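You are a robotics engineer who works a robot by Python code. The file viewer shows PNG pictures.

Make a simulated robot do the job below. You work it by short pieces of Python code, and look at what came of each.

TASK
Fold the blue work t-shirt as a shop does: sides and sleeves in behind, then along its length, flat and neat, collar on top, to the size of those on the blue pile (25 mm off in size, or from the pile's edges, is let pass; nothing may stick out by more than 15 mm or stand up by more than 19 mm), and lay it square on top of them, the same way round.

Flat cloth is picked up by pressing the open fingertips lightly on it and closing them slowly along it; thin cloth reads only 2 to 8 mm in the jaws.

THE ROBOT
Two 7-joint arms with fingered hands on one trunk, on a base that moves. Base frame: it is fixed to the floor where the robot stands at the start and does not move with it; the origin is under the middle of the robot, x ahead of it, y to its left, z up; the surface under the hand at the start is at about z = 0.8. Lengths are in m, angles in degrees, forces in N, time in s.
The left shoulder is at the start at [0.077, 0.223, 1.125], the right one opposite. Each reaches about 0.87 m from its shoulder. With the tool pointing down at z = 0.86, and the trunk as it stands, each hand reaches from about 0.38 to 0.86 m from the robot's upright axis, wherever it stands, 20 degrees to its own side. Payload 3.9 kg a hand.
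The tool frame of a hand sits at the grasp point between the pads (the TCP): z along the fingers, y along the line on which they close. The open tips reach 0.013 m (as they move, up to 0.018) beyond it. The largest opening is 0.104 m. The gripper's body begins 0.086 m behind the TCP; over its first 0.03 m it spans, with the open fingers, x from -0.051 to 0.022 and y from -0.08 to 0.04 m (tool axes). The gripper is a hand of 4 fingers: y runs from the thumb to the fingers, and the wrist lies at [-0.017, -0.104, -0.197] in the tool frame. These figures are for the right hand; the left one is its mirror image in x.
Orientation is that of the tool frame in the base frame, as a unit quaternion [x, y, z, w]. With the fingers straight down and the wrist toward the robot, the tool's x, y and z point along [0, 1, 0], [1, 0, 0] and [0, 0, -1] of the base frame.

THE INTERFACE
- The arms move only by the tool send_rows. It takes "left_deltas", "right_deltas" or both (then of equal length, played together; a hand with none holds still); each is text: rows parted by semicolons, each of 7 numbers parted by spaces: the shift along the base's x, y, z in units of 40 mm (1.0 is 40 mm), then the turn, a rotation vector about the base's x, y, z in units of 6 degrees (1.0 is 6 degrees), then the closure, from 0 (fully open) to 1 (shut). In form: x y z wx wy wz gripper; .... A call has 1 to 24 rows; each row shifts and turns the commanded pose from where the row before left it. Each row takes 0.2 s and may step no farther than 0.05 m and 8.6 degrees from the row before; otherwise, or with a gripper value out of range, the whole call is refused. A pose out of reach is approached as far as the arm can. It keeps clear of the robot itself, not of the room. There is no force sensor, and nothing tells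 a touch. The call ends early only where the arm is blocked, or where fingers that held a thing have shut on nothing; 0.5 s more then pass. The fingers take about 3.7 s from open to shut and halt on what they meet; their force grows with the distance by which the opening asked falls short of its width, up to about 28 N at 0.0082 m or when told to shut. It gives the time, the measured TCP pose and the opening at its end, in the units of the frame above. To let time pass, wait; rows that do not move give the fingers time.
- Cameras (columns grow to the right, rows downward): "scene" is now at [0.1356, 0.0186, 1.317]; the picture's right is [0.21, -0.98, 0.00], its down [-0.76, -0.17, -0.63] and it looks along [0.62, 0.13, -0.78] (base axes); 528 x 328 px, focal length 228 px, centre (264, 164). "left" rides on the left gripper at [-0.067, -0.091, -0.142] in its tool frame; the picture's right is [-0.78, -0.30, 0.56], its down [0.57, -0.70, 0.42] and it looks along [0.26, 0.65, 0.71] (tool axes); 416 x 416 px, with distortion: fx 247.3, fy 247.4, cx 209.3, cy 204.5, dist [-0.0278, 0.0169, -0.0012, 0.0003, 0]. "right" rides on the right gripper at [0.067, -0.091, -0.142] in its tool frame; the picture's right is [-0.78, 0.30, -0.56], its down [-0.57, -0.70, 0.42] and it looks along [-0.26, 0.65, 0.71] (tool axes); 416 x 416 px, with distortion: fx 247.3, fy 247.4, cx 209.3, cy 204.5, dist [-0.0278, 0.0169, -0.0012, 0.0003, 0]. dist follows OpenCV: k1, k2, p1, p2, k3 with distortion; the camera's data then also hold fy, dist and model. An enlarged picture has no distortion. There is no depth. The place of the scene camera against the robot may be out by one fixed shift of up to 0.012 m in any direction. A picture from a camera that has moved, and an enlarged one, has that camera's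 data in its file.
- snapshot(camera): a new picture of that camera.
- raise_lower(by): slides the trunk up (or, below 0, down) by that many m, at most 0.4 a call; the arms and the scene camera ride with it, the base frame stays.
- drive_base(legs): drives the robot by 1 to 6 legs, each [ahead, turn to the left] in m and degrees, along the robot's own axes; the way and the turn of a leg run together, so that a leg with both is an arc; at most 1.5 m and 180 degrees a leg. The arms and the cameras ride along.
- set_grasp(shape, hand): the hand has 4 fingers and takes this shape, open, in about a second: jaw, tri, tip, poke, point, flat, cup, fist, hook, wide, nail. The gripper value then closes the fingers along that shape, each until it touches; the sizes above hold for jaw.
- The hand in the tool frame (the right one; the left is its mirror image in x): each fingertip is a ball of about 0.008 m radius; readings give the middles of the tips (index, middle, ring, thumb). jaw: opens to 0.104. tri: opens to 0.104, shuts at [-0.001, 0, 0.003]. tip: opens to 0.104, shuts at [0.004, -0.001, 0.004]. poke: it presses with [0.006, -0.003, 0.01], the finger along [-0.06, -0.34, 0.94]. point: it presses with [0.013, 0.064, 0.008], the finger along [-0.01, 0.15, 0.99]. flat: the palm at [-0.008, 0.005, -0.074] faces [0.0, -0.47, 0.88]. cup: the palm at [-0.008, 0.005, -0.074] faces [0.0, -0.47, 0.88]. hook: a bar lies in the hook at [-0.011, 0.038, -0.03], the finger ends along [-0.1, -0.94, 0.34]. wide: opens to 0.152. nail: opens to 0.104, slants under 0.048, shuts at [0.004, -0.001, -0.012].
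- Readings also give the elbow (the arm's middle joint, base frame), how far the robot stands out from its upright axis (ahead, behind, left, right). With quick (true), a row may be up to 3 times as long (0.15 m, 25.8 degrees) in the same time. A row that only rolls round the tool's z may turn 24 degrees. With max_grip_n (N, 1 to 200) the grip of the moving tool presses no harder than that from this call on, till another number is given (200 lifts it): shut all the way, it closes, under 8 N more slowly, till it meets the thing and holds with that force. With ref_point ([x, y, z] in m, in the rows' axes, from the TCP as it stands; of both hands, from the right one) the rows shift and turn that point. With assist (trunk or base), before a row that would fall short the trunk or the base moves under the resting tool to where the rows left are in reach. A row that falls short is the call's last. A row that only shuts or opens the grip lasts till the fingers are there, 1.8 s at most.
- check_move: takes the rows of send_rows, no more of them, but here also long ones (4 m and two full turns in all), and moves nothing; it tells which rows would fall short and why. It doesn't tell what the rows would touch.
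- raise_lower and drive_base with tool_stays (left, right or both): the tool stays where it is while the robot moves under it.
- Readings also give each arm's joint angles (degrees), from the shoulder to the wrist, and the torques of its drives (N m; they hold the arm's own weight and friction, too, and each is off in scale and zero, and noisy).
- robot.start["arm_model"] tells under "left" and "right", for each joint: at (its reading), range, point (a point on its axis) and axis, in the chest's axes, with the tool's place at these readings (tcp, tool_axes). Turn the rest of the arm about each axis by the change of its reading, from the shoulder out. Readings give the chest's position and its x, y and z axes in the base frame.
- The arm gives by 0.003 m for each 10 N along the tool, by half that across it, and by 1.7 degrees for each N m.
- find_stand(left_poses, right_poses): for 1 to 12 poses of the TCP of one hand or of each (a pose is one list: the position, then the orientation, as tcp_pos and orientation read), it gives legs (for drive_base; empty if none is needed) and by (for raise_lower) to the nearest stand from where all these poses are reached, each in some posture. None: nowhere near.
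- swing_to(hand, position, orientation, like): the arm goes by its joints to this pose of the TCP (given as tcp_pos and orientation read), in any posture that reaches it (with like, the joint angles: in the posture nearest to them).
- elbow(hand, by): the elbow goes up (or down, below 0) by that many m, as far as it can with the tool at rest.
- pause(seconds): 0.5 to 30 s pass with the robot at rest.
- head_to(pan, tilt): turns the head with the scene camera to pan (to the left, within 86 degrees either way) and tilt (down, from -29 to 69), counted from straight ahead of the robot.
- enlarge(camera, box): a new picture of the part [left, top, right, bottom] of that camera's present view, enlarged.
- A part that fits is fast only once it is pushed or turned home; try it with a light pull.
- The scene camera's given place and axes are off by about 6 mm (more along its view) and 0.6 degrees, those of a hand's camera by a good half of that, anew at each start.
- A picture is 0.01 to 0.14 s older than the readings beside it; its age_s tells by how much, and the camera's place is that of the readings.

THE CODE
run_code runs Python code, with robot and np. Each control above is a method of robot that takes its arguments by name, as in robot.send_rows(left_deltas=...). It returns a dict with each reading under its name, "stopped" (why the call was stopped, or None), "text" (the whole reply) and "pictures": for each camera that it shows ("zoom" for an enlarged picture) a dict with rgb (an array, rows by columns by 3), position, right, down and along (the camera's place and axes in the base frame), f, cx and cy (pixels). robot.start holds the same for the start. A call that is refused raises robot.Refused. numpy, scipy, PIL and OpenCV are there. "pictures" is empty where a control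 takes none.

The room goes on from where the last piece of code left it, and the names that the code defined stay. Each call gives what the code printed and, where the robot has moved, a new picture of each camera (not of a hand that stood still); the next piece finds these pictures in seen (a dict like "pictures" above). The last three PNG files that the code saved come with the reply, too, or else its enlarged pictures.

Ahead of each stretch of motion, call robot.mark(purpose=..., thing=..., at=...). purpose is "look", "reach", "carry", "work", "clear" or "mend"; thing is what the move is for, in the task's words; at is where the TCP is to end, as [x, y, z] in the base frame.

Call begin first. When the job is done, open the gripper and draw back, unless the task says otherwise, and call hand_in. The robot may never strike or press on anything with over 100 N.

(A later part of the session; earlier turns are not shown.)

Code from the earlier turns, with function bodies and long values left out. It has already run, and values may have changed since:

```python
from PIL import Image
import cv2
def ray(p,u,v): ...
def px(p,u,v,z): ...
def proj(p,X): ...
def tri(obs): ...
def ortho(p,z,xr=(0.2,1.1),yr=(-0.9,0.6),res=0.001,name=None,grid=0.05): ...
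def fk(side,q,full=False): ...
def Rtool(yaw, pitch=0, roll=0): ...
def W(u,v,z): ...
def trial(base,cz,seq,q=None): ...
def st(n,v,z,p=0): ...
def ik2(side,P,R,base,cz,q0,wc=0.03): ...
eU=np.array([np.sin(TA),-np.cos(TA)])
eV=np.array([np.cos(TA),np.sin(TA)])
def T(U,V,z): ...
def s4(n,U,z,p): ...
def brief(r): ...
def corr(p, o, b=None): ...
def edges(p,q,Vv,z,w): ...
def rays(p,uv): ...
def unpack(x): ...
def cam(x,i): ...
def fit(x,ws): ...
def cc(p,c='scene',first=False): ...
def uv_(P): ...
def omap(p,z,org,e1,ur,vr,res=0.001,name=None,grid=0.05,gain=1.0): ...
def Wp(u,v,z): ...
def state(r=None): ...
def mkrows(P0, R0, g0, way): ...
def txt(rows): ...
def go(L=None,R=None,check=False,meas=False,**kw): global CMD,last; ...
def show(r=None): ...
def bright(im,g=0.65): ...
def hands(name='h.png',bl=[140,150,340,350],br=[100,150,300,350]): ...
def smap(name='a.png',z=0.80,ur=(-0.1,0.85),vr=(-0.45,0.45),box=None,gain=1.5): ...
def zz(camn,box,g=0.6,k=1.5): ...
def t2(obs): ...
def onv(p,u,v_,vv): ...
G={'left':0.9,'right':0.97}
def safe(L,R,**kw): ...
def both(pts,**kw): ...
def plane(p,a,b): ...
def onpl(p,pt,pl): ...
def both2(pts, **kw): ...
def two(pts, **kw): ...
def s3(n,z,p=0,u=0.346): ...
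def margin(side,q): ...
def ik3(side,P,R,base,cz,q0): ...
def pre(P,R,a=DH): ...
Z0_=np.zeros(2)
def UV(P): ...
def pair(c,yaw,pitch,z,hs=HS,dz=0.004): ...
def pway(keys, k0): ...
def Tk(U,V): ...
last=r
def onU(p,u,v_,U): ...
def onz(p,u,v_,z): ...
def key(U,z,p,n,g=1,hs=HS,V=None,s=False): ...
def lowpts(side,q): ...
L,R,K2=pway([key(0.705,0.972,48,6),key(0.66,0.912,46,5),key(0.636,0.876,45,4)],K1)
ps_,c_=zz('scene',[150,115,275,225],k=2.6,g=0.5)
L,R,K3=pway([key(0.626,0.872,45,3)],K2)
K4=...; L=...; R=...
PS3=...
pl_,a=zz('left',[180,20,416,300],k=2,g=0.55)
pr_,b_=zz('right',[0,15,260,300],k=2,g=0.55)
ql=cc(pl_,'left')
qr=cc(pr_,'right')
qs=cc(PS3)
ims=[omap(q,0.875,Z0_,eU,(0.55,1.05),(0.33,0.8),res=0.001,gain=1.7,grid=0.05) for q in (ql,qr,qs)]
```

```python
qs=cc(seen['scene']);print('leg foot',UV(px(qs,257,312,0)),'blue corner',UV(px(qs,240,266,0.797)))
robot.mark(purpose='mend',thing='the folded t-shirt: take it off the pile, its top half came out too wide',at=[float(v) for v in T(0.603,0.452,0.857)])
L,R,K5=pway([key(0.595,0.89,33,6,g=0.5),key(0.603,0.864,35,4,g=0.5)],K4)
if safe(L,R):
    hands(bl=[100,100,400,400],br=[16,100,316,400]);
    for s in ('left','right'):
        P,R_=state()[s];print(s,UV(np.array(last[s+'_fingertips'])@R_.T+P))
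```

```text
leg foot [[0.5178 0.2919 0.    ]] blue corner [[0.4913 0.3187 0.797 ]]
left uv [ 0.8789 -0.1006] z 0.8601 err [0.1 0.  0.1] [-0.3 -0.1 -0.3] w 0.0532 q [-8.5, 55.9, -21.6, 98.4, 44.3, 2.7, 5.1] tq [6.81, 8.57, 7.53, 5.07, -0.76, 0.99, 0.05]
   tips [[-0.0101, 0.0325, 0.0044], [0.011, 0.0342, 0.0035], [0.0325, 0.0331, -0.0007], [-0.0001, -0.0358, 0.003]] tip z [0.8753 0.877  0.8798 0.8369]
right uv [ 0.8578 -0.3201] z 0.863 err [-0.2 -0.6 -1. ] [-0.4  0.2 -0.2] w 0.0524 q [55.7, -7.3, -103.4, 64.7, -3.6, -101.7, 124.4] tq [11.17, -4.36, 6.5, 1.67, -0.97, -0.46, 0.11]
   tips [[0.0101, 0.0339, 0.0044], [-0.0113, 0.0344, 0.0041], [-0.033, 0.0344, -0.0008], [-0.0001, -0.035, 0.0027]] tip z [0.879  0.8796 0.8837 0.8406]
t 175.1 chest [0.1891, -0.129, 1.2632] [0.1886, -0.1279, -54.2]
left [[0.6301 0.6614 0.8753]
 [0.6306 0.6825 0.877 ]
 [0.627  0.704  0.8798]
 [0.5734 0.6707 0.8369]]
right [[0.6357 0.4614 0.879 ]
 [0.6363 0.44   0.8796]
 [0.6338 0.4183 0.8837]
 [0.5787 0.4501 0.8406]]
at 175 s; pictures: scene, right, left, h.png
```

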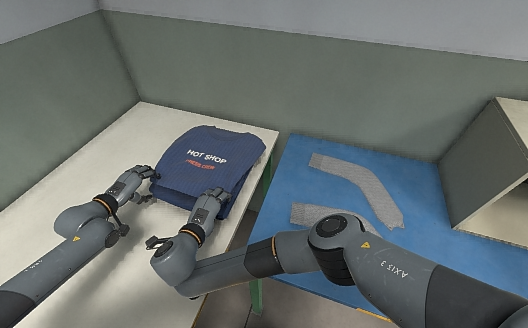

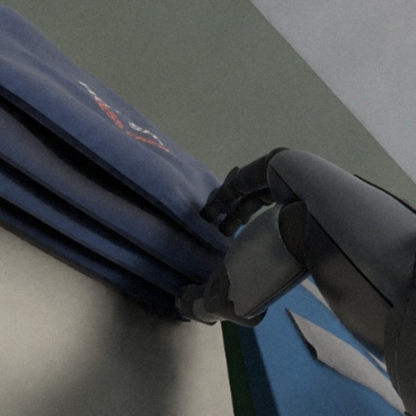

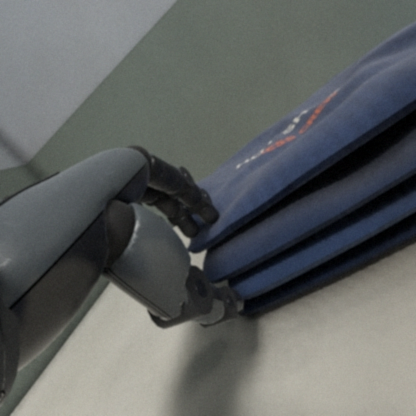

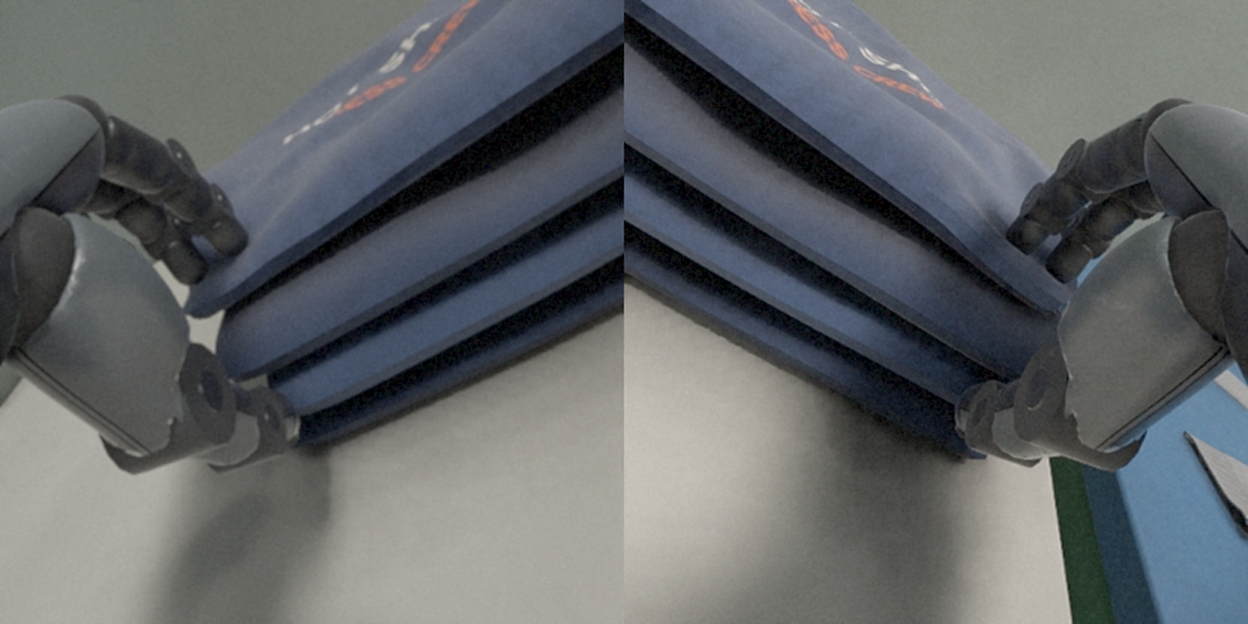

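```python
s=robot.snapshot(camera='scene'); l=robot.snapshot(camera='left'); r_=robot.snapshot(camera='right')
from PIL import Image
im=np.zeros((656+416*1,1056,3),np.uint8)
import cv2
im[:656]=cv2.resize(s['pictures']['scene']['rgb'],(1056,656),interpolation=cv2.INTER_CUBIC)
im[656:,:416]=l['pictures']['left']['rgb']; im[656:,500:916]=r_['pictures']['right']['rgb']
Image.fromarray(im).save('now.png')
print(s['text'])
```

```text
taken
at 175 s; pictures: now.png
```

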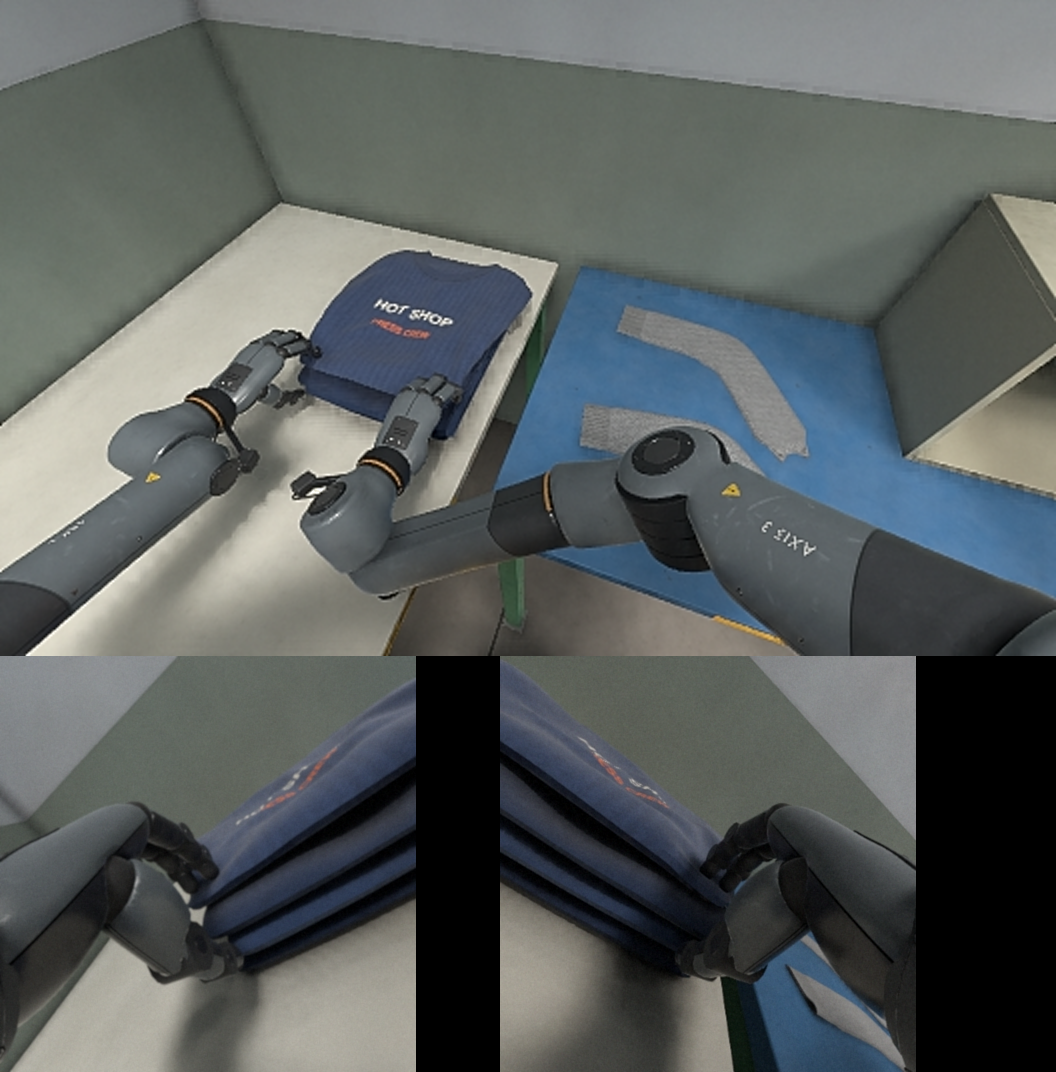

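```python
p,im=zz('scene',[135,110,285,230],0.65,2.0);Image.fromarray(im).save('a.png')
omap(cc(p),0.875,Z0_,eU,(0.5,1.05),(0.3,0.82),res=0.0006,name='b.png',gain=1.5)
a,b=hands('h.png',bl=[120,120,330,330],br=[100,130,310,340])
show()
```

```text
left uv [ 0.8789 -0.1006] z 0.8601 err [0.1 0.  0.1] [-0.3 -0.1 -0.3] w 0.0532 q [-8.5, 55.9, -21.6, 98.4, 44.3, 2.7, 5.1] tq [6.81, 8.57, 7.53, 5.07, -0.76, 0.99, 0.05]
   tips [[-0.0101, 0.0325, 0.0044], [0.011, 0.0342, 0.0035], [0.0325, 0.0331, -0.0007], [-0.0001, -0.0358, 0.003]] tip z [0.8753 0.877  0.8798 0.8369]
right uv [ 0.8578 -0.3201] z 0.863 err [-0.2 -0.6 -1. ] [-0.4  0.2 -0.2] w 0.0524 q [55.7, -7.3, -103.4, 64.7, -3.6, -101.7, 124.4] tq [11.17, -4.36, 6.5, 1.67, -0.97, -0.46, 0.11]
   tips [[0.0101, 0.0339, 0.0044], [-0.0113, 0.0344, 0.0041], [-0.033, 0.0344, -0.0008], [-0.0001, -0.035, 0.0027]] tip z [0.879  0.8796 0.8837 0.8406]
t 175.1 chest [0.1891, -0.129, 1.2632] [0.1886, -0.1279, -54.2]
at 175 s; pictures: a.png, b.png, h.png
```

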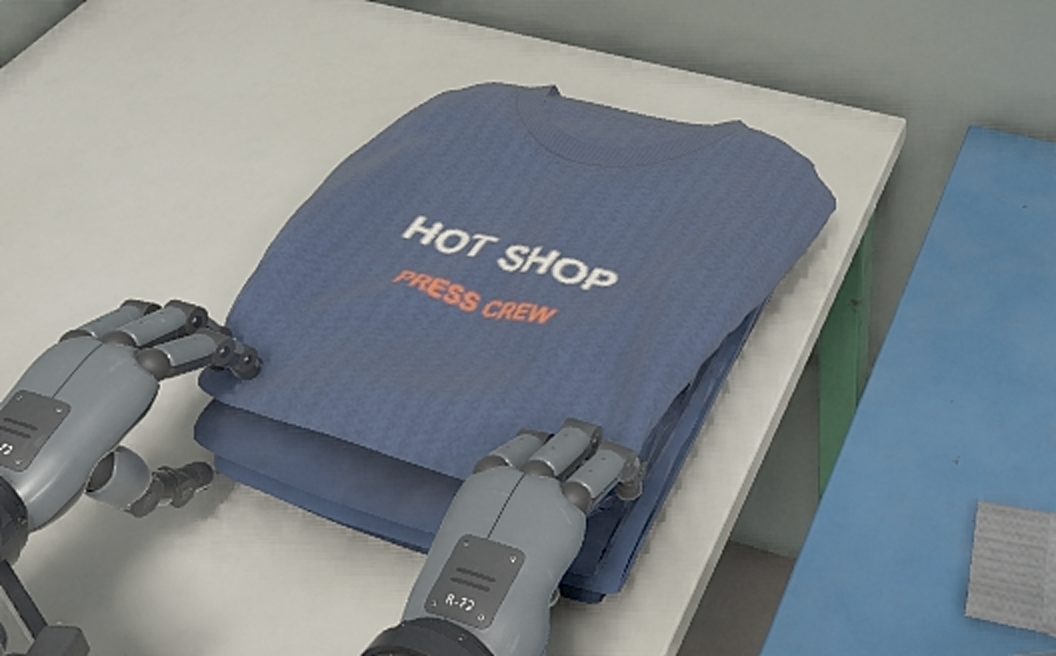

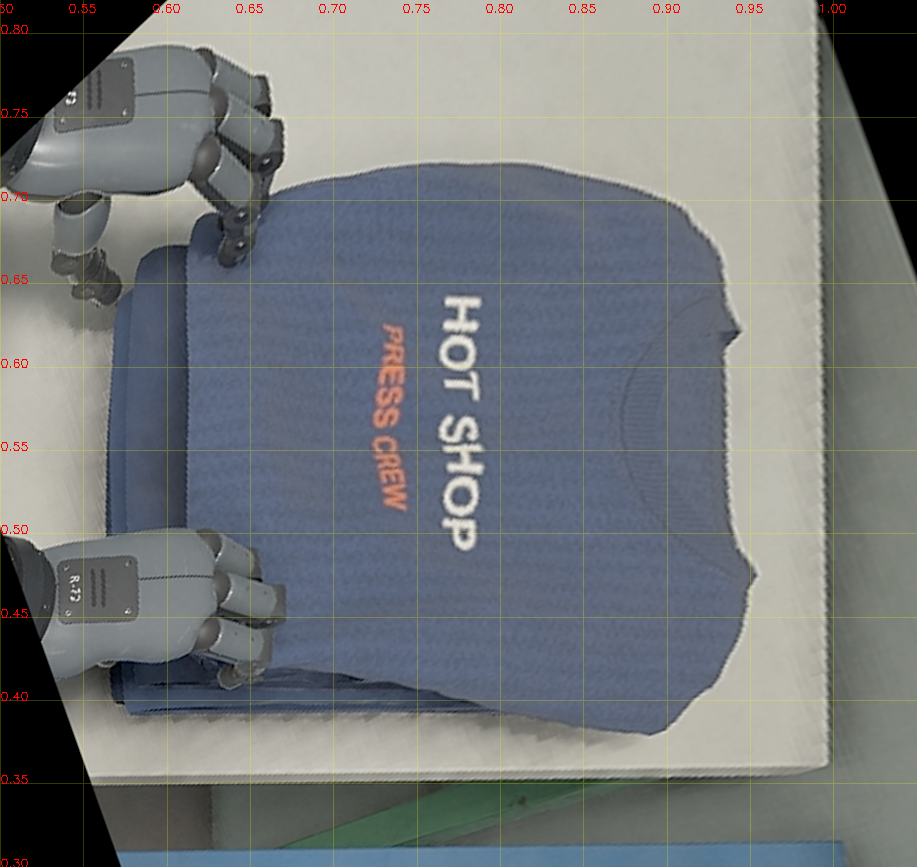

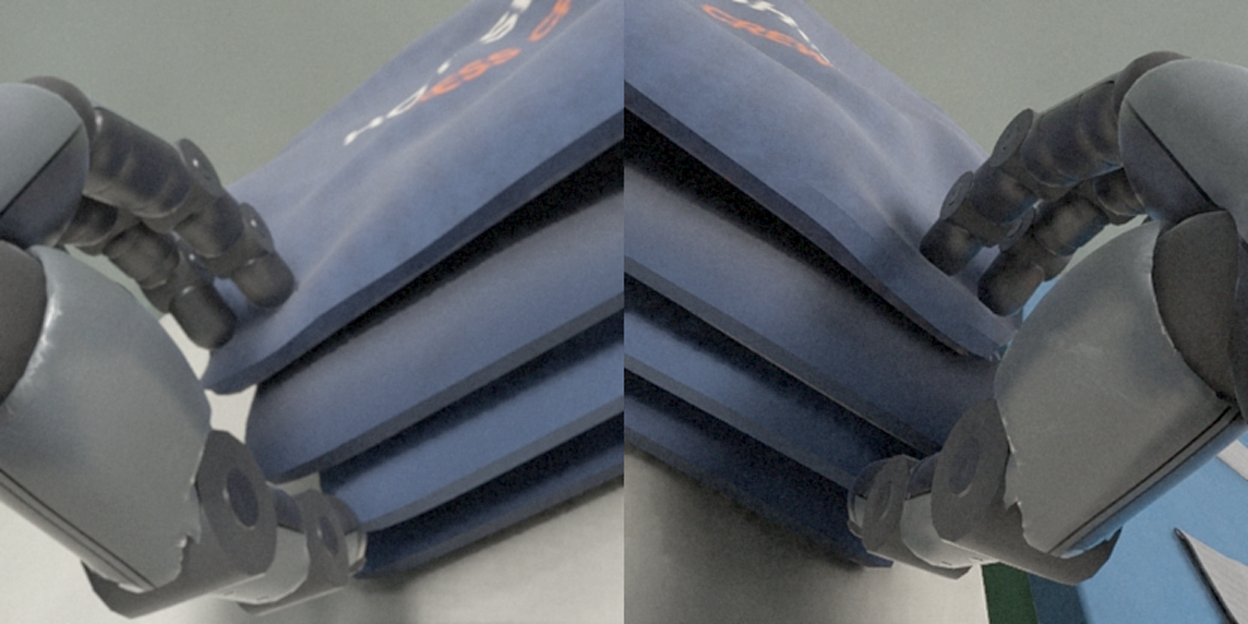

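```python
print(robot.start['arm_model']['left']['range'],robot.start['arm_model']['right']['range'])
print({k:v for k,v in last.items() if k not in('pictures','text')})
qn={s:np.array(last[s+'_joint angles']) for s in ('left','right')}
def bpose(U,V,a): return (*Tk(U,V),a-73)
def tryp(side,U,V,z,ya,p,ro,base,cz,q0=None):
    q,ep,er=ik2(side,T(U,V,z),Rtool(ya-73,p,ro),base,cz,qn[side] if q0 is None else q0)
    return q,ep,er
b0=(0.1886,-0.1279,-54.2)
for cz in (1.26,1.12,1.05):
  for side,U,V in (('left',0.885,0.655),('right',0.895,0.45)):
    for ya in (0,15,30):
        out=f'{cz} {side} ya{ya}:'
        for p,ro in ((0,0),(8,0),(16,0),(0,20),(8,20)):
            q,ep,er=tryp(side,U,V,0.875,ya,p,ro,b0,cz);out+=f' p{p}r{ro} {ep:.0f}/{er:.0f};'
        print(out)
print(Rtool(-73,0,20)[:,2]@np.r_[eV,0])
```

```text
[[-66.0, 170.0], [-23.0, 147.0], [-147.0, 147.0], [2.0, 144.0], [-164.0, 164.0], [-115.0, 115.0], [-172.0, 172.0]] [[-66.0, 170.0], [-23.0, 147.0], [-147.0, 147.0], [2.0, 144.0], [-164.0, 164.0], [-115.0, 115.0], [-172.0, 172.0]]
{'stopped': None, 't': 175.1, 'left_tcp_pos': [0.8175, -0.3784, 0.8601], 'left_orientation': [0.941, 0.147, 0.047, 0.3], 'left_width': 0.0532, 'left_shape': 'jaw', 'left_fingertips': [[-0.0101, 0.0325, 0.0044], [0.011, 0.0342, 0.0035], [0.0325, 0.0331, -0.0007], [-0.0001, -0.0358, 0.003]], 'left_joint angles': [-8.5, 55.9, -21.6, 98.4, 44.3, 2.7, 5.1], 'left_joint torques': [6.81, 8.57, 7.53, 5.07, -0.76, 0.99, 0.05], 'left_elbow': [0.595, 0.089, 1.0911], 'right_tcp_pos': [0.6081, -0.4474, 0.863], 'right_orientation': [0.941, 0.149, 0.045, 0.3], 'right_width': 0.0524, 'right_shape': 'jaw', 'right_fingertips': [[0.0101, 0.0339, 0.0044], [-0.0113, 0.0344, 0.0041], [-0.033, 0.0344, -0.0008], [-0.0001, -0.035, 0.0027]], 'right_joint angles':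 [55.7, -7.3, -103.4, 64.7, -3.6, -101.7, 124.4], 'right_joint torques': [11.17, -4.36, 6.5, 1.67, -0.97, -0.46, 0.11], 'right_elbow': [0.258, -0.4379, 1.0879], "left joints allow a turn about the tool's z of": [280.0, -40.0], "right joints allow a turn about the tool's z of": [10.0, -130.0], 'trunk travel left (down, up)': [-0.716, 0.224], 'robot x, y, heading': [0.1886, -0.1279, -54.2], 'stands out': [0.62, 0.24, 0.53, 0.3], 'chest position': [0.1891, -0.129, 1.2632], 'chest axes': [[0.5847, -0.8112, 0.0005], [0.8112, 0.5847, 0.0002], [-0.0004, 0.0003, 1.0]], 'head pan, tilt': [0.1, 47.9]}
1.26 left ya0: p0r0 27/6; p8r0 18/4; p16r0 10/2; p0r20 14/3; p8r20 3/0;
1.26 left ya15: p0r0 21/4; p8r0 9/2; p16r0 0/0; p0r20 18/4; p8r20 7/1;
1.26 left ya30: p0r0 19/4; p8r0 6/1; p16r0 0/0; p0r20 26/6; p8r20 16/3;
1.26 right ya0: p0r0 26/6; p8r0 19/4; p16r0 15/3; p0r20 3/1; p8r20 0/0;
1.26 right ya15: p0r0 19/4; p8r0 9/2; p16r0 1/0; p0r20 6/1; p8r20 0/0;
1.26 right ya30: p0r0 16/3; p8r0 4/1; p16r0 0/0; p0r20 14/3; p8r20 4/1;
1.12 left ya0: p0r0 9/2; p8r0 0/0; p16r0 0/0; p0r20 0/0; p8r20 0/0;
1.12 left ya15: p0r0 2/1; p8r0 0/0; p16r0 0/0; p0r20 0/0; p8r20 0/0;
1.12 left ya30: p0r0 0/0; p8r0 0/0; p16r0 0/0; p0r20 7/2; p8r20 0/0;
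1.12 right ya0: p0r0 7/2; p8r0 0/0; p16r0 0/0; p0r20 0/0; p8r20 0/0;
1.12 right ya15: p0r0 0/0; p8r0 0/0; p16r0 0/0; p0r20 0/0; p8r20 0/0;
1.12 right ya30: p0r0 0/0; p8r0 0/0; p16r0 0/0; p0r20 0/0; p8r20 0/0;
1.05 left ya0: p0r0 7/2; p8r0 0/0; p16r0 0/0; p0r20 0/0; p8r20 0/0;
1.05 left ya15: p0r0 1/0; p8r0 0/0; p16r0 0/0; p0r20 0/0; p8r20 0/0;
1.05 left ya30: p0r0 0/0; p8r0 0/0; p16r0 0/0; p0r20 5/1; p8r20 0/0;
1.05 right ya0: p0r0 5/1; p8r0 0/0; p16r0 0/0; p0r20 0/0; p8r20 0/0;
1.05 right ya15: p0r0 0/0; p8r0 0/0; p16r0 0/0; p0r20 0/0; p8r20 0/0;
1.05 right ya30: p0r0 0/0; p8r0 0/0; p16r0 0/0; p0r20 0/0; p8r20 0/0;
0.3420201433256686
at 175 s; pictures: none, as the robot has not moved
```

```python
def RT(ya,p=0,ro=0): return Rtool(ya-73,p,ro)
L=[(T(0.602,0.672,0.895),RT(1,30),0.5,2),(T(0.63,0.67,0.95),RT(3,22,2),0.46,2),(T(0.72,0.665,1.03),RT(6,12,6),0.42,3),(T(0.80,0.66,1.08),RT(8,4,10),0.4,4)]
R=[(T(0.602,0.452,0.899),RT(1,30),0.5,2),(T(0.63,0.452,0.95),RT(3,22,2),0.46,2),(T(0.72,0.452,1.03),RT(6,12,6),0.42,3),(T(0.81,0.452,1.08),RT(8,4,10),0.4,4)]
go(L,R,check=True)
# far end check
go(L+[(T(0.885,0.655,1.005),RT(8,2,10),0.4,4)],R+[(T(0.895,0.45,1.005),RT(8,2,10),0.4,4)],check=True)
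robot.mark(purpose='mend',thing='blue work t-shirt (shoulders of the too wide collar half)',at=list(T(0.885,0.655,0.875)))
r=safe(L,R)
if r and not r['stopped']:
    p1=dict(r['pictures'])
    r=robot.raise_lower(by=-0.13);last=r;print(r['stopped']);CMD=state();show()
```

```text
every row is in reach
left fingertips at the last pose, as now bent (base frame): [[0.872, -0.606, 1.077], [0.89, -0.597, 1.081], [0.908, -0.587, 1.088], [0.852, -0.539, 1.074]]
right fingertips at the last pose, as now bent (base frame): [[0.693, -0.668, 1.08], [0.674, -0.677, 1.076], [0.655, -0.686, 1.076], [0.655, -0.61, 1.074]]
every row is in reach
left fingertips at the last pose, as now bent (base frame): [[0.892, -0.689, 1.001], [0.91, -0.68, 1.004], [0.928, -0.67, 1.012], [0.871, -0.622, 1.0]]
right fingertips at the last pose, as now bent (base frame): [[0.716, -0.75, 1.003], [0.697, -0.759, 1.0], [0.677, -0.768, 1.0], [0.677, -0.692, 1.0]]
left uv [ 1.0752 -0.1342] z 1.0801 err [0.7 0.5 0.1] [-0.4 -0.2 -0.1] w 0.0624 q [52.1, 46.1, -33.4, 78.8, 42.1, -67.8, 17.0] tq [17.94, 7.49, 7.81, 4.43, -1.04, 0.78, 0.08]
   tips [[-0.0102, 0.0391, 0.0036], [0.0109, 0.0391, 0.0035], [0.0331, 0.0385, 0.0001], [0.0008, -0.0404, 0.0032]] tip z [1.0778 1.0816 1.0887 1.074 ]
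right uv [ 1.0613 -0.3438] z 1.0786 err [-0.8 -0.7 -1.4] [-0.1  0.1  0.1] w 0.0608 q [72.4, 17.9, -61.2, 75.4, 32.5, -78.6, 82.6] tq [19.64, 2.81, 9.73, 1.91, -1.27, 0.29, 0.1]
   tips [[0.0097, 0.0392, 0.0044], [-0.0109, 0.039, 0.0044], [-0.0325, 0.0392, 0.0002], [-0.0006, -0.0403, 0.003]] tip z [1.0787 1.0752 1.0757 1.0727]
t 178.8 chest [0.1896, -0.1291, 1.2628] [0.1886, -0.1279, -54.2]
None
left uv [ 1.0753 -0.1344] z 0.9509 err [0. 0. 0.] [0. 0. 0.] w 0.0624 q [52.3, 46.2, -33.7, 78.8, 42.3, -67.7, 17.1] tq [17.7, 6.97, 7.47, 4.71, -1.15, 0.86, 0.13]
   tips [[-0.0102, 0.0391, 0.0036], [0.0109, 0.0391, 0.0035], [0.0331, 0.0385, 0.0001], [0.0008, -0.0404, 0.0032]] tip z [0.9486 0.9524 0.9596 0.9448]
right uv [ 1.0605 -0.3431] z 0.9496 err [0. 0. 0.] [0. 0. 0.] w 0.0608 q [73.2, 18.4, -62.3, 75.6, 33.6, -78.2, 83.4] tq [19.41, 3.46, 9.45, 1.89, -1.31, 0.36, 0.12]
   tips [[0.0097, 0.0392, 0.0044], [-0.0109, 0.039, 0.0044], [-0.0325, 0.0392, 0.0002], [-0.0006, -0.0403, 0.003]] tip z [0.9497 0.9462 0.9467 0.9437]
t 181.0 chest [0.1894, -0.1288, 1.1329] [0.1886, -0.1279, -54.2]
at 181 s; pictures: scene, right, left
```

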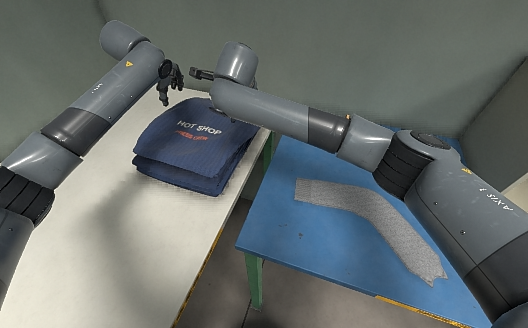

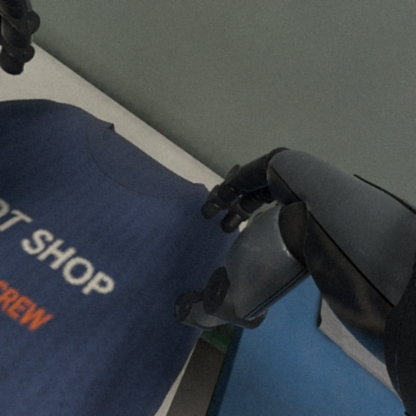

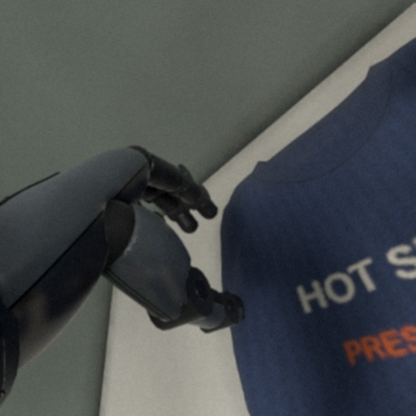

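```python
pl,il=zz('left',[200,40,416,256],0.55,1.3);pr,ir=zz('right',[20,80,236,296],0.55,1.3)
print(il.shape,pl['rgb'].shape)
Image.fromarray(il).save('a.png');Image.fromarray(ir).save('b.png')
ps,is_=zz('scene',[120,80,280,210],0.6,1.6);Image.fromarray(is_).save('c.png');print(ps['rgb'].shape)
H2=dict(seen)
```

```text
(541, 541, 3) (416, 416, 3)
(328, 528, 3)
at 181 s; pictures: a.png, b.png, c.png
```

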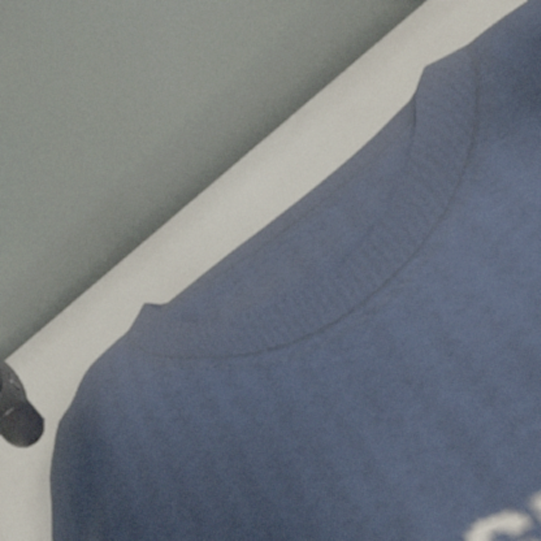

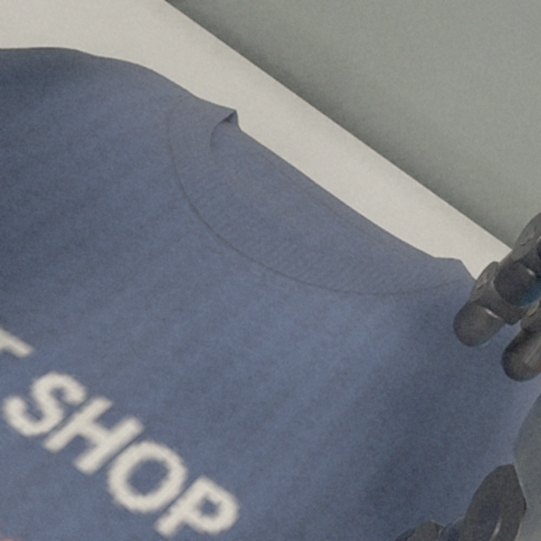

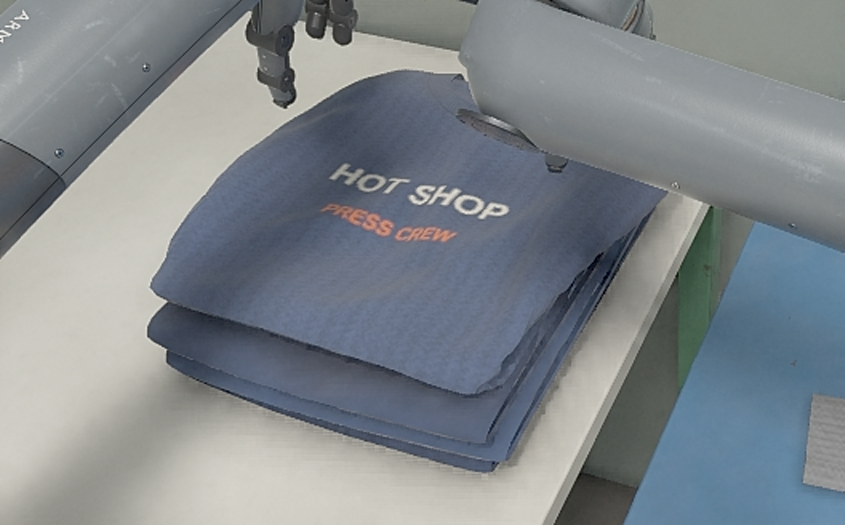

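```python
cl,cr=cc(pl,'left'),cc(pr,'right')
for nm,a,b in (('far neck',(146,303),(236,110)),('near neck',(426,67),(461,260))):
    X,e=tri([(cl,a[0]/1.3,a[1]/1.3),(cr,b[0]/1.3,b[1]/1.3)]);print(nm,UV(X),e)
cams=[cc(H2['left'],'left'),cc(H2['right'],'right')]
ims=[]
for z in (0.865,0.875,0.885):
    a=omap(cams[0],z,Z0_,eU,(0.70,1.0),(0.36,0.76),res=0.001,gain=1.8);b=omap(cams[1],z,Z0_,eU,(0.70,1.0),(0.36,0.76),res=0.001,gain=1.8)
    ims.append(np.vstack([a,b]))
Image.fromarray(np.hstack(ims)).resize((1350,1200)).save('a.png')
```

```text
far neck [[0.9871 0.6536 0.8307]] [array([-0.6, -0.7]), array([-0.4,  0.8])]
near neck [[0.9879 0.485  0.8393]] [array([-0.8, -0.9]), array([-0.5,  0.8])]
at 181 s; pictures: a.png
```

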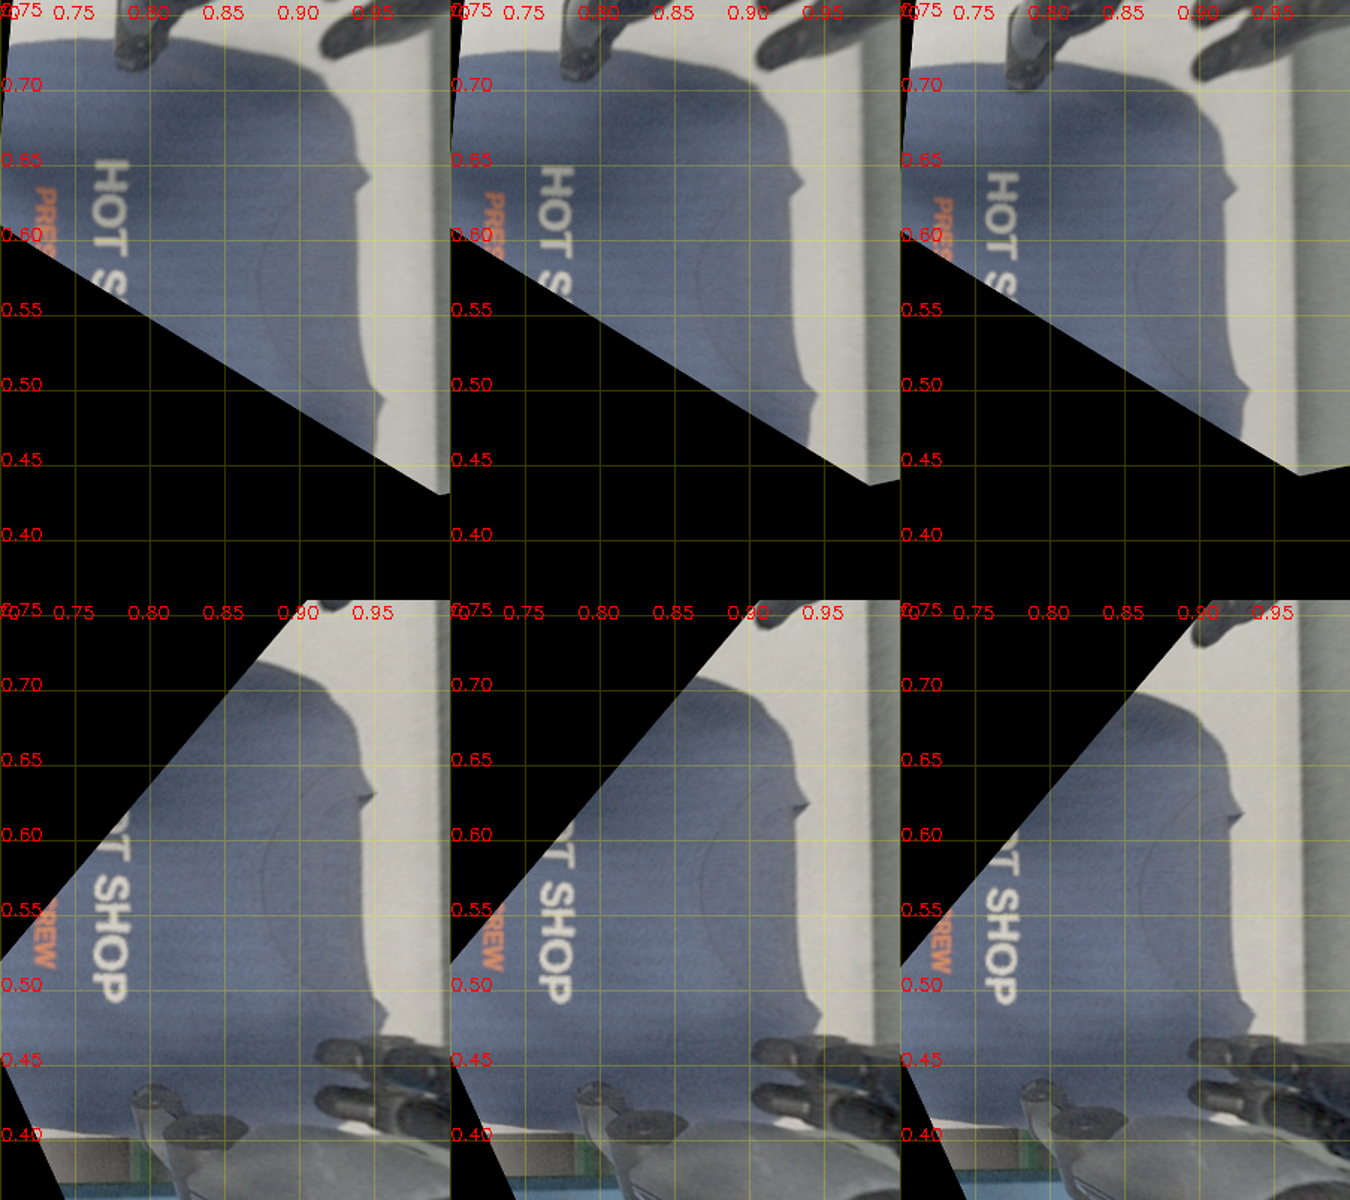

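```python
def crop(p,box,k=4,g=0.55):
    im=p['rgb'][box[1]:box[3],box[0]:box[2]];return cv2.resize(bright(im,g),None,fx=k,fy=k,interpolation=cv2.INTER_CUBIC)
print(p1.keys())
Image.fromarray(np.hstack([cv2.resize(bright(p1[c]['rgb'],0.55),None,fx=2,fy=2,interpolation=cv2.INTER_CUBIC) for c in('left','right')])).save('a.png')
Image.fromarray(crop(p1['scene'],[130,100,290,230],6)).save('b.png')
```

```text
dict_keys([])
Traceback (most recent call last):
  File "code94", line 4, in <module>
    Image.fromarray(np.hstack([cv2.resize(bright(p1[c]['rgb'],0.55),None,fx=2,fy=2,interpolation=cv2.INTER_CUBIC) for c in('left','right')])).save('a.png')
                                                 ~~^^^
KeyError: 'left'
at 181 s; pictures: none, as the robot has not moved
```

```python
S1=cc(s['pictures']['scene']);S2=cc(ps)
print(UV(S1['position']),UV(S2['position']),UV(cl['position']),UV(cr['position']))
Image.fromarray(crop(s['pictures']['scene'],[140,115,280,225],8)).save('a.png')
Image.fromarray(np.hstack([cv2.resize(bright(H2[c]['rgb'],0.55),None,fx=2,fy=2,interpolation=cv2.INTER_CUBIC) for c in('left','right')])).save('b.png')
```

```text
[[0.3088 0.1863 1.4666]] [[0.3087 0.1863 1.3361]] [[0.7118 0.5651 1.0763]] [[0.7018 0.4762 1.0971]]
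at 181 s; pictures: a.png, b.png
```

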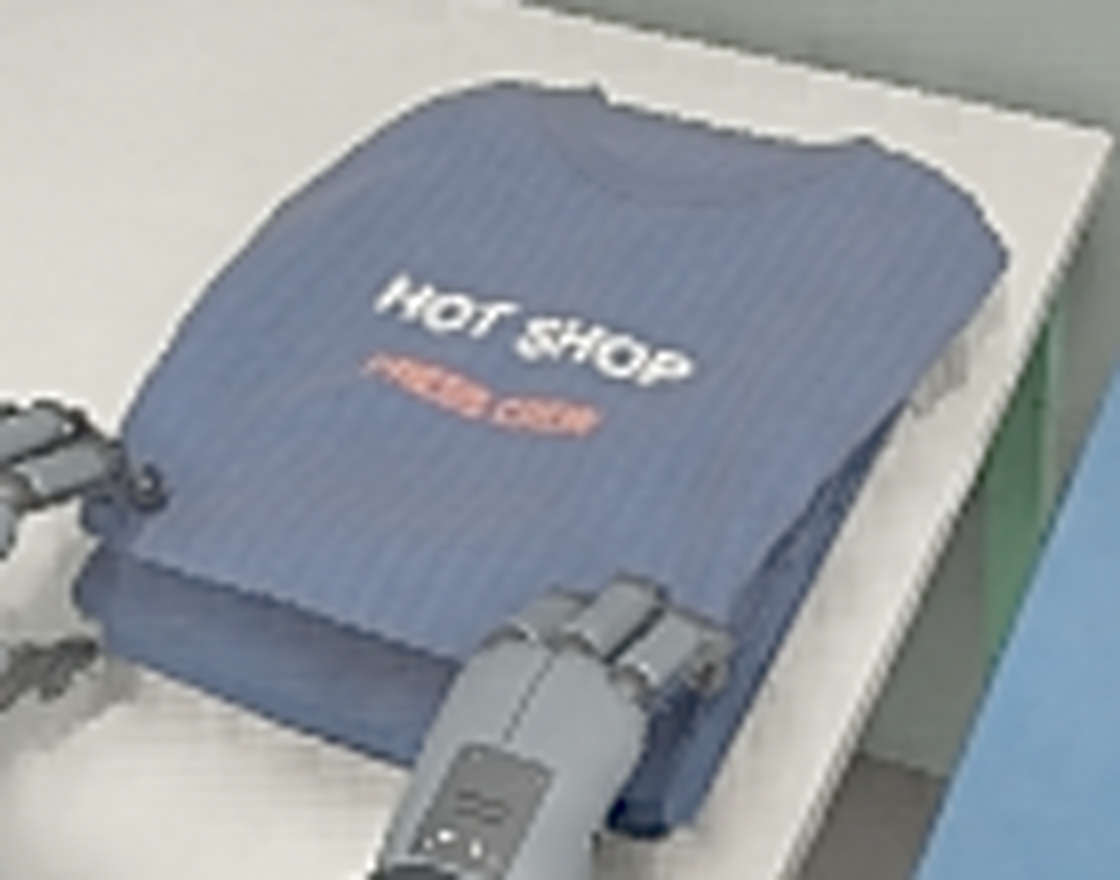

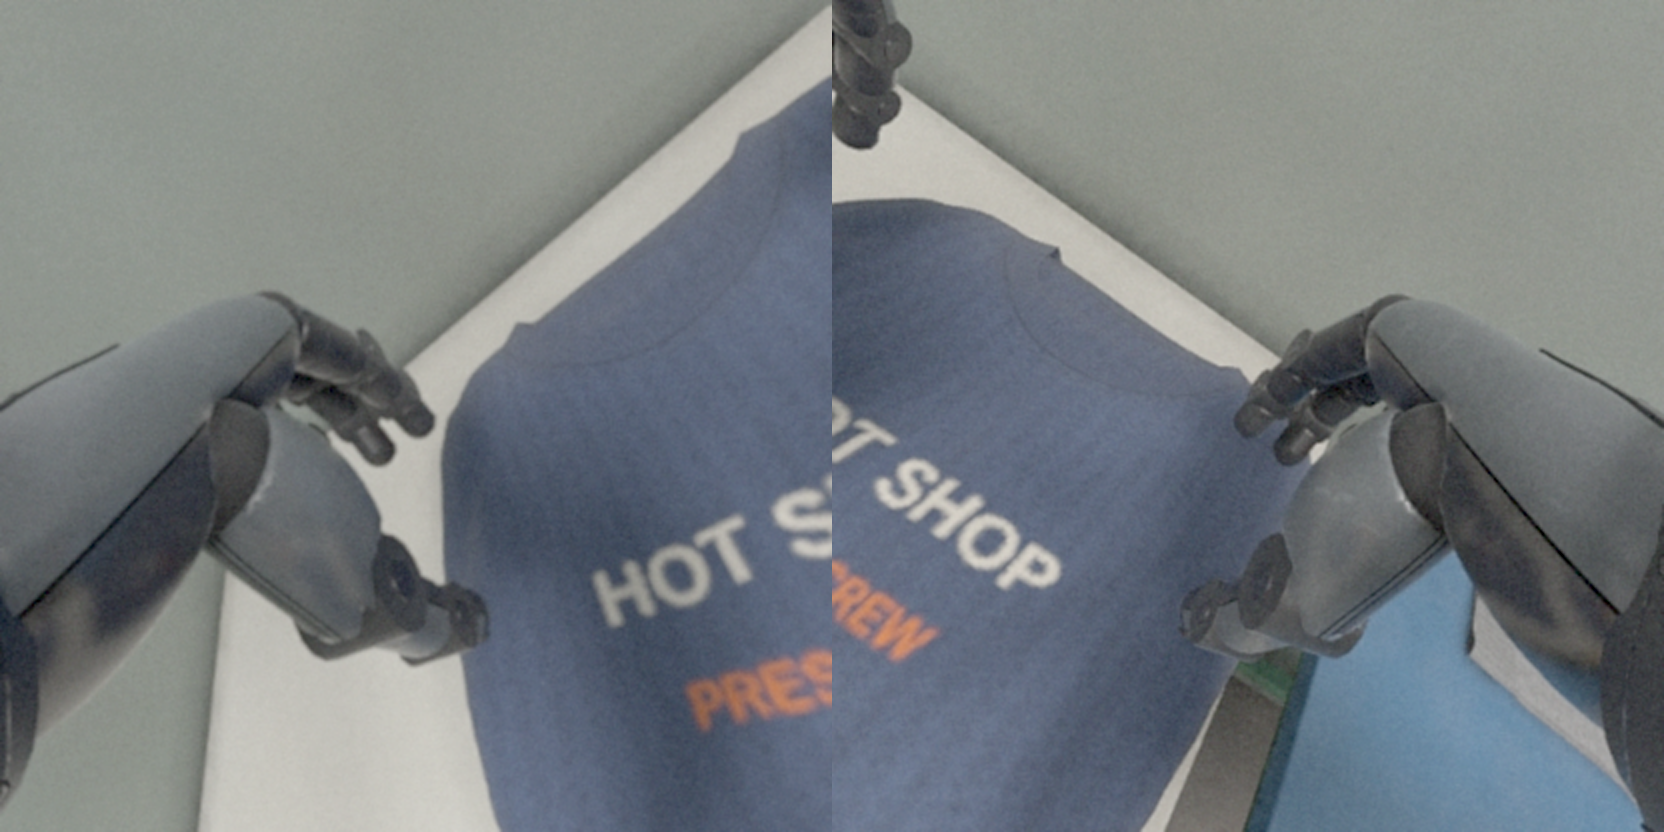

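```python
HL,HR=cams
def sp(x,y): return (S1,140+x/8,115+y/8)
def hl(x,y): return (HL,x/2,y/2)
def hr(x,y): return (HR,(x-832)/2,y/2)
def s2(x,y): return (S2,x/1.6,y/1.6)
for nm,obs in (('far neck',[sp(598,85),hl(517,323),hr(1058,247),s2(461,73)]),('near neck',[sp(866,138),hl(742,133),hr(1238,368)]),
  ('T top right',[hl(745,517),hr(893,437),s2(412,183)]),('H bottom left',[hl(611,626),s2(331,180),sp(375,305)]),('P bottom',[hr(1028,590),s2(481,218),sp(655,385)])):
    X,e=tri(obs);print(nm,UV(X),e)
print('table right edge L',[onz(HL,x/2,y/2,0.80) for x,y in((410,364),(820,12))],'R',[onz(HR,(x-832)/2,y/2,0.80) for x,y in((910,90),(1275,356))],'S',[onz(*sp(x,y),0.80) for x,y in((560,10),(1105,130))])
print('near edge S',[onz(*sp(x,y),0.80) for x,y in((1105,130),(790,850))],'R',onz(HR,(1225-832)/2,690/2,0.8),onz(HR,(1165-832)/2,830/2,0.8))
```

```text
far neck [[0.9823 0.6503 0.8384]] [array([-0.4,  0. ]), array([-0.4, -2.8]), array([ 0.9, -1. ]), array([-0.9,  3.2])]
near neck [[0.9761 0.4873 0.8502]] [array([0.1, 0.5]), array([-0.1, -1.6]), array([-0.7, -0.8])]
T top right [[0.7841 0.5843 0.8726]] [array([ 1.6, -6.4]), array([1.3, 0.3]), array([-4.3,  1.5])]
H bottom left [[0.7643 0.6429 0.8773]] [array([ 4.5, -6.7]), array([-3.2, -0.2]), array([-0.7,  0.1])]
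P bottom [[0.7601 0.4983 0.8832]] [array([-2.8,  0.6]), array([ 3. , -0.1]), array([-0.5, -0.2])]
table right edge L [array([1.0701, 0.7852, 0.8   ]), array([1.0785, 0.3966, 0.8   ])] R [array([1.0748, 0.887 , 0.8   ]), array([1.0764, 0.4667, 0.8   ])] S [array([1.081 , 0.7323, 0.8   ]), array([1.0856, 0.389 , 0.8   ])]
near edge S [array([1.0856, 0.389 , 0.8   ]), array([0.6156, 0.3766, 0.8   ])] R [0.8002 0.3807 0.8   ] [0.7318 0.3804 0.8   ]
at 181 s; pictures: none, as the robot has not moved
```

```python
L=[(T(0.87,0.662,0.925),RT(8,2,12),0.4,3),(T(0.897,0.664,0.888),RT(8,0,14),0.4,4)]
R=[(T(0.875,0.458,0.927),RT(8,2,12),0.4,3),(T(0.899,0.463,0.893),RT(8,0,14),0.4,4)]
go(L+[(T(0.897,0.664,0.868),RT(8,0,14),0.4,1)],R+[(T(0.899,0.463,0.872),RT(8,0,14),0.4,1)],check=True)
go(L+[(T(0.897,0.664,0.868),RT(8,-4,16),0.4,1)],R+[(T(0.899,0.463,0.872),RT(8,-4,16),0.4,1)],check=True)
```

```text
left hand would fall short: row 6, 7 (row 6: the arm is stretched; short by 0.004 m and 0.0 degrees; no clear posture reaches the last pose from here; it does with the base 0.1 m ahead and 0.0 to the left; it does with the tool turned by [-26.0, -12.0, -7.0] degrees about the base axes; with assist the robot looks for a place from which the rows are in reach)
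left fingertips at the last pose, as now bent (base frame): [[0.906, -0.702, 0.861], [0.924, -0.693, 0.866], [0.943, -0.684, 0.875], [0.881, -0.626, 0.864]]
right fingertips at the last pose, as now bent (base frame): [[0.732, -0.755, 0.87], [0.713, -0.764, 0.865], [0.693, -0.773, 0.864], [0.689, -0.688, 0.869]]
left hand would fall short: row 6, 7, 8 (row 6: the arm is stretched; short by 0.004 m and 0.0 degrees; no clear posture reaches the last pose from here; it does with the base 0.1 m ahead and 0.0 to the left; with assist the robot looks for a place from which the rows are in reach)
left fingertips at the last pose, as now bent (base frame): [[0.906, -0.701, 0.858], [0.924, -0.693, 0.863], [0.943, -0.685, 0.873], [0.881, -0.626, 0.867]]
right fingertips at the last pose, as now bent (base frame): [[0.732, -0.755, 0.868], [0.713, -0.763, 0.862], [0.693, -0.772, 0.86], [0.689, -0.687, 0.872]]
at 181 s; pictures: scene
```

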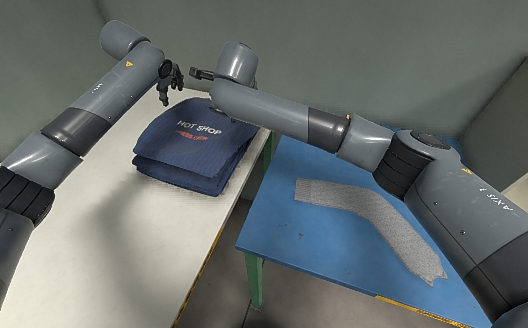

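```python
def chk1(side,way):
    t=robot.check_move(**{side+'_deltas':txt(mkrows(*CMD[side],G[side],way))})['text']
    return 'ok' if t.startswith('every') else t.split('\n')[0][:110]
def maxU(side,V,z,R_,lo=0.86,hi=0.98):
    for i in range(6):
        m=(lo+hi)/2
        if chk1(side,[(T(m,V,z),R_,0.4,6)])=='ok': lo=m
        else: hi=m
    return round(lo,3)
for ya,p_,ro in ((8,0,14),(0,0,25),(0,0,35),(-15,0,35),(25,0,0),(8,8,14),(8,20,10),(0,30,10)):
    print(ya,p_,ro,'L',maxU('left',0.655,0.868,RT(ya,p_,ro)),'R',maxU('right',0.463,0.872,RT(ya,p_,ro)))
```

```text
8 0 14 L 0.89 R 0.911
0 0 25 L 0.901 R 0.935
0 0 35 L 0.909 R 0.95
-15 0 35 L 0.922 R 0.958
25 0 0 L 0.886 R 0.89
8 8 14 L 0.914 R 0.937
8 20 10 L 0.939 R 0.958
0 30 10 L 0.95 R 0.956
at 181 s; pictures: scene
```

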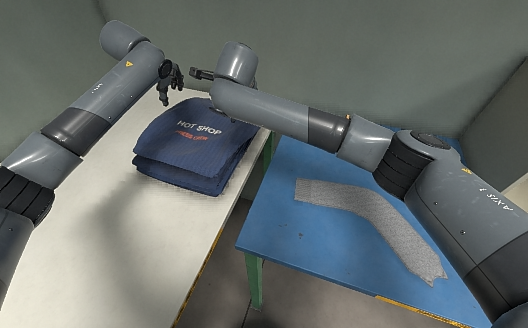

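```python
RLs,RRs=RT(0,1,25),RT(4,0,15)
L=[(T(0.868,0.66,0.925),RT(3,2,20),0.4,3),(T(0.894,0.658,0.886),RLs,0.42,4)]
R=[(T(0.872,0.458,0.927),RT(6,1,13),0.4,3),(T(0.899,0.466,0.890),RRs,0.42,4)]
r=safe(L,R)
a,b=hands('h.png',bl=[130,130,330,330],br=[100,130,300,330])
```

```text
left uv [ 1.1687 -0.1484] z 0.8841 err [-0.2 -0.3 -1.9] [ 0.3  0.2 -0.3] w 0.0608 q [71.1, 23.4, -49.9, 31.3, 39.6, -48.4, 0.2] tq [21.51, 6.51, 3.94, 4.1, -1.05, 0.72, 0.08]
   tips [[-0.0096, 0.0382, 0.0043], [0.0104, 0.0378, 0.0038], [0.0331, 0.0385, 0.0001], [0.0008, -0.0384, 0.0033]] tip z [0.8766 0.8854 0.8984 0.881 ]
right uv [ 1.1512 -0.34  ] z 0.8893 err [-0.5 -0.5 -0.7] [-0.2 -0.1 -0.1] w 0.0596 q [78.7, 3.5, -62.2, 34.2, 41.7, -56.2, 73.5] tq [21.78, 4.22, 5.13, 1.91, -1.13, 0.5, 0.08]
   tips [[0.0101, 0.038, 0.0043], [-0.0108, 0.0371, 0.0038], [-0.0332, 0.0381, -0.0002], [-0.0001, -0.0377, 0.0028]] tip z [0.8879 0.883  0.881  0.8864]
t 183.5 chest [0.1897, -0.1293, 1.1329] [0.1886, -0.1279, -54.2]
at 184 s; pictures: scene, right, left, h.png
```

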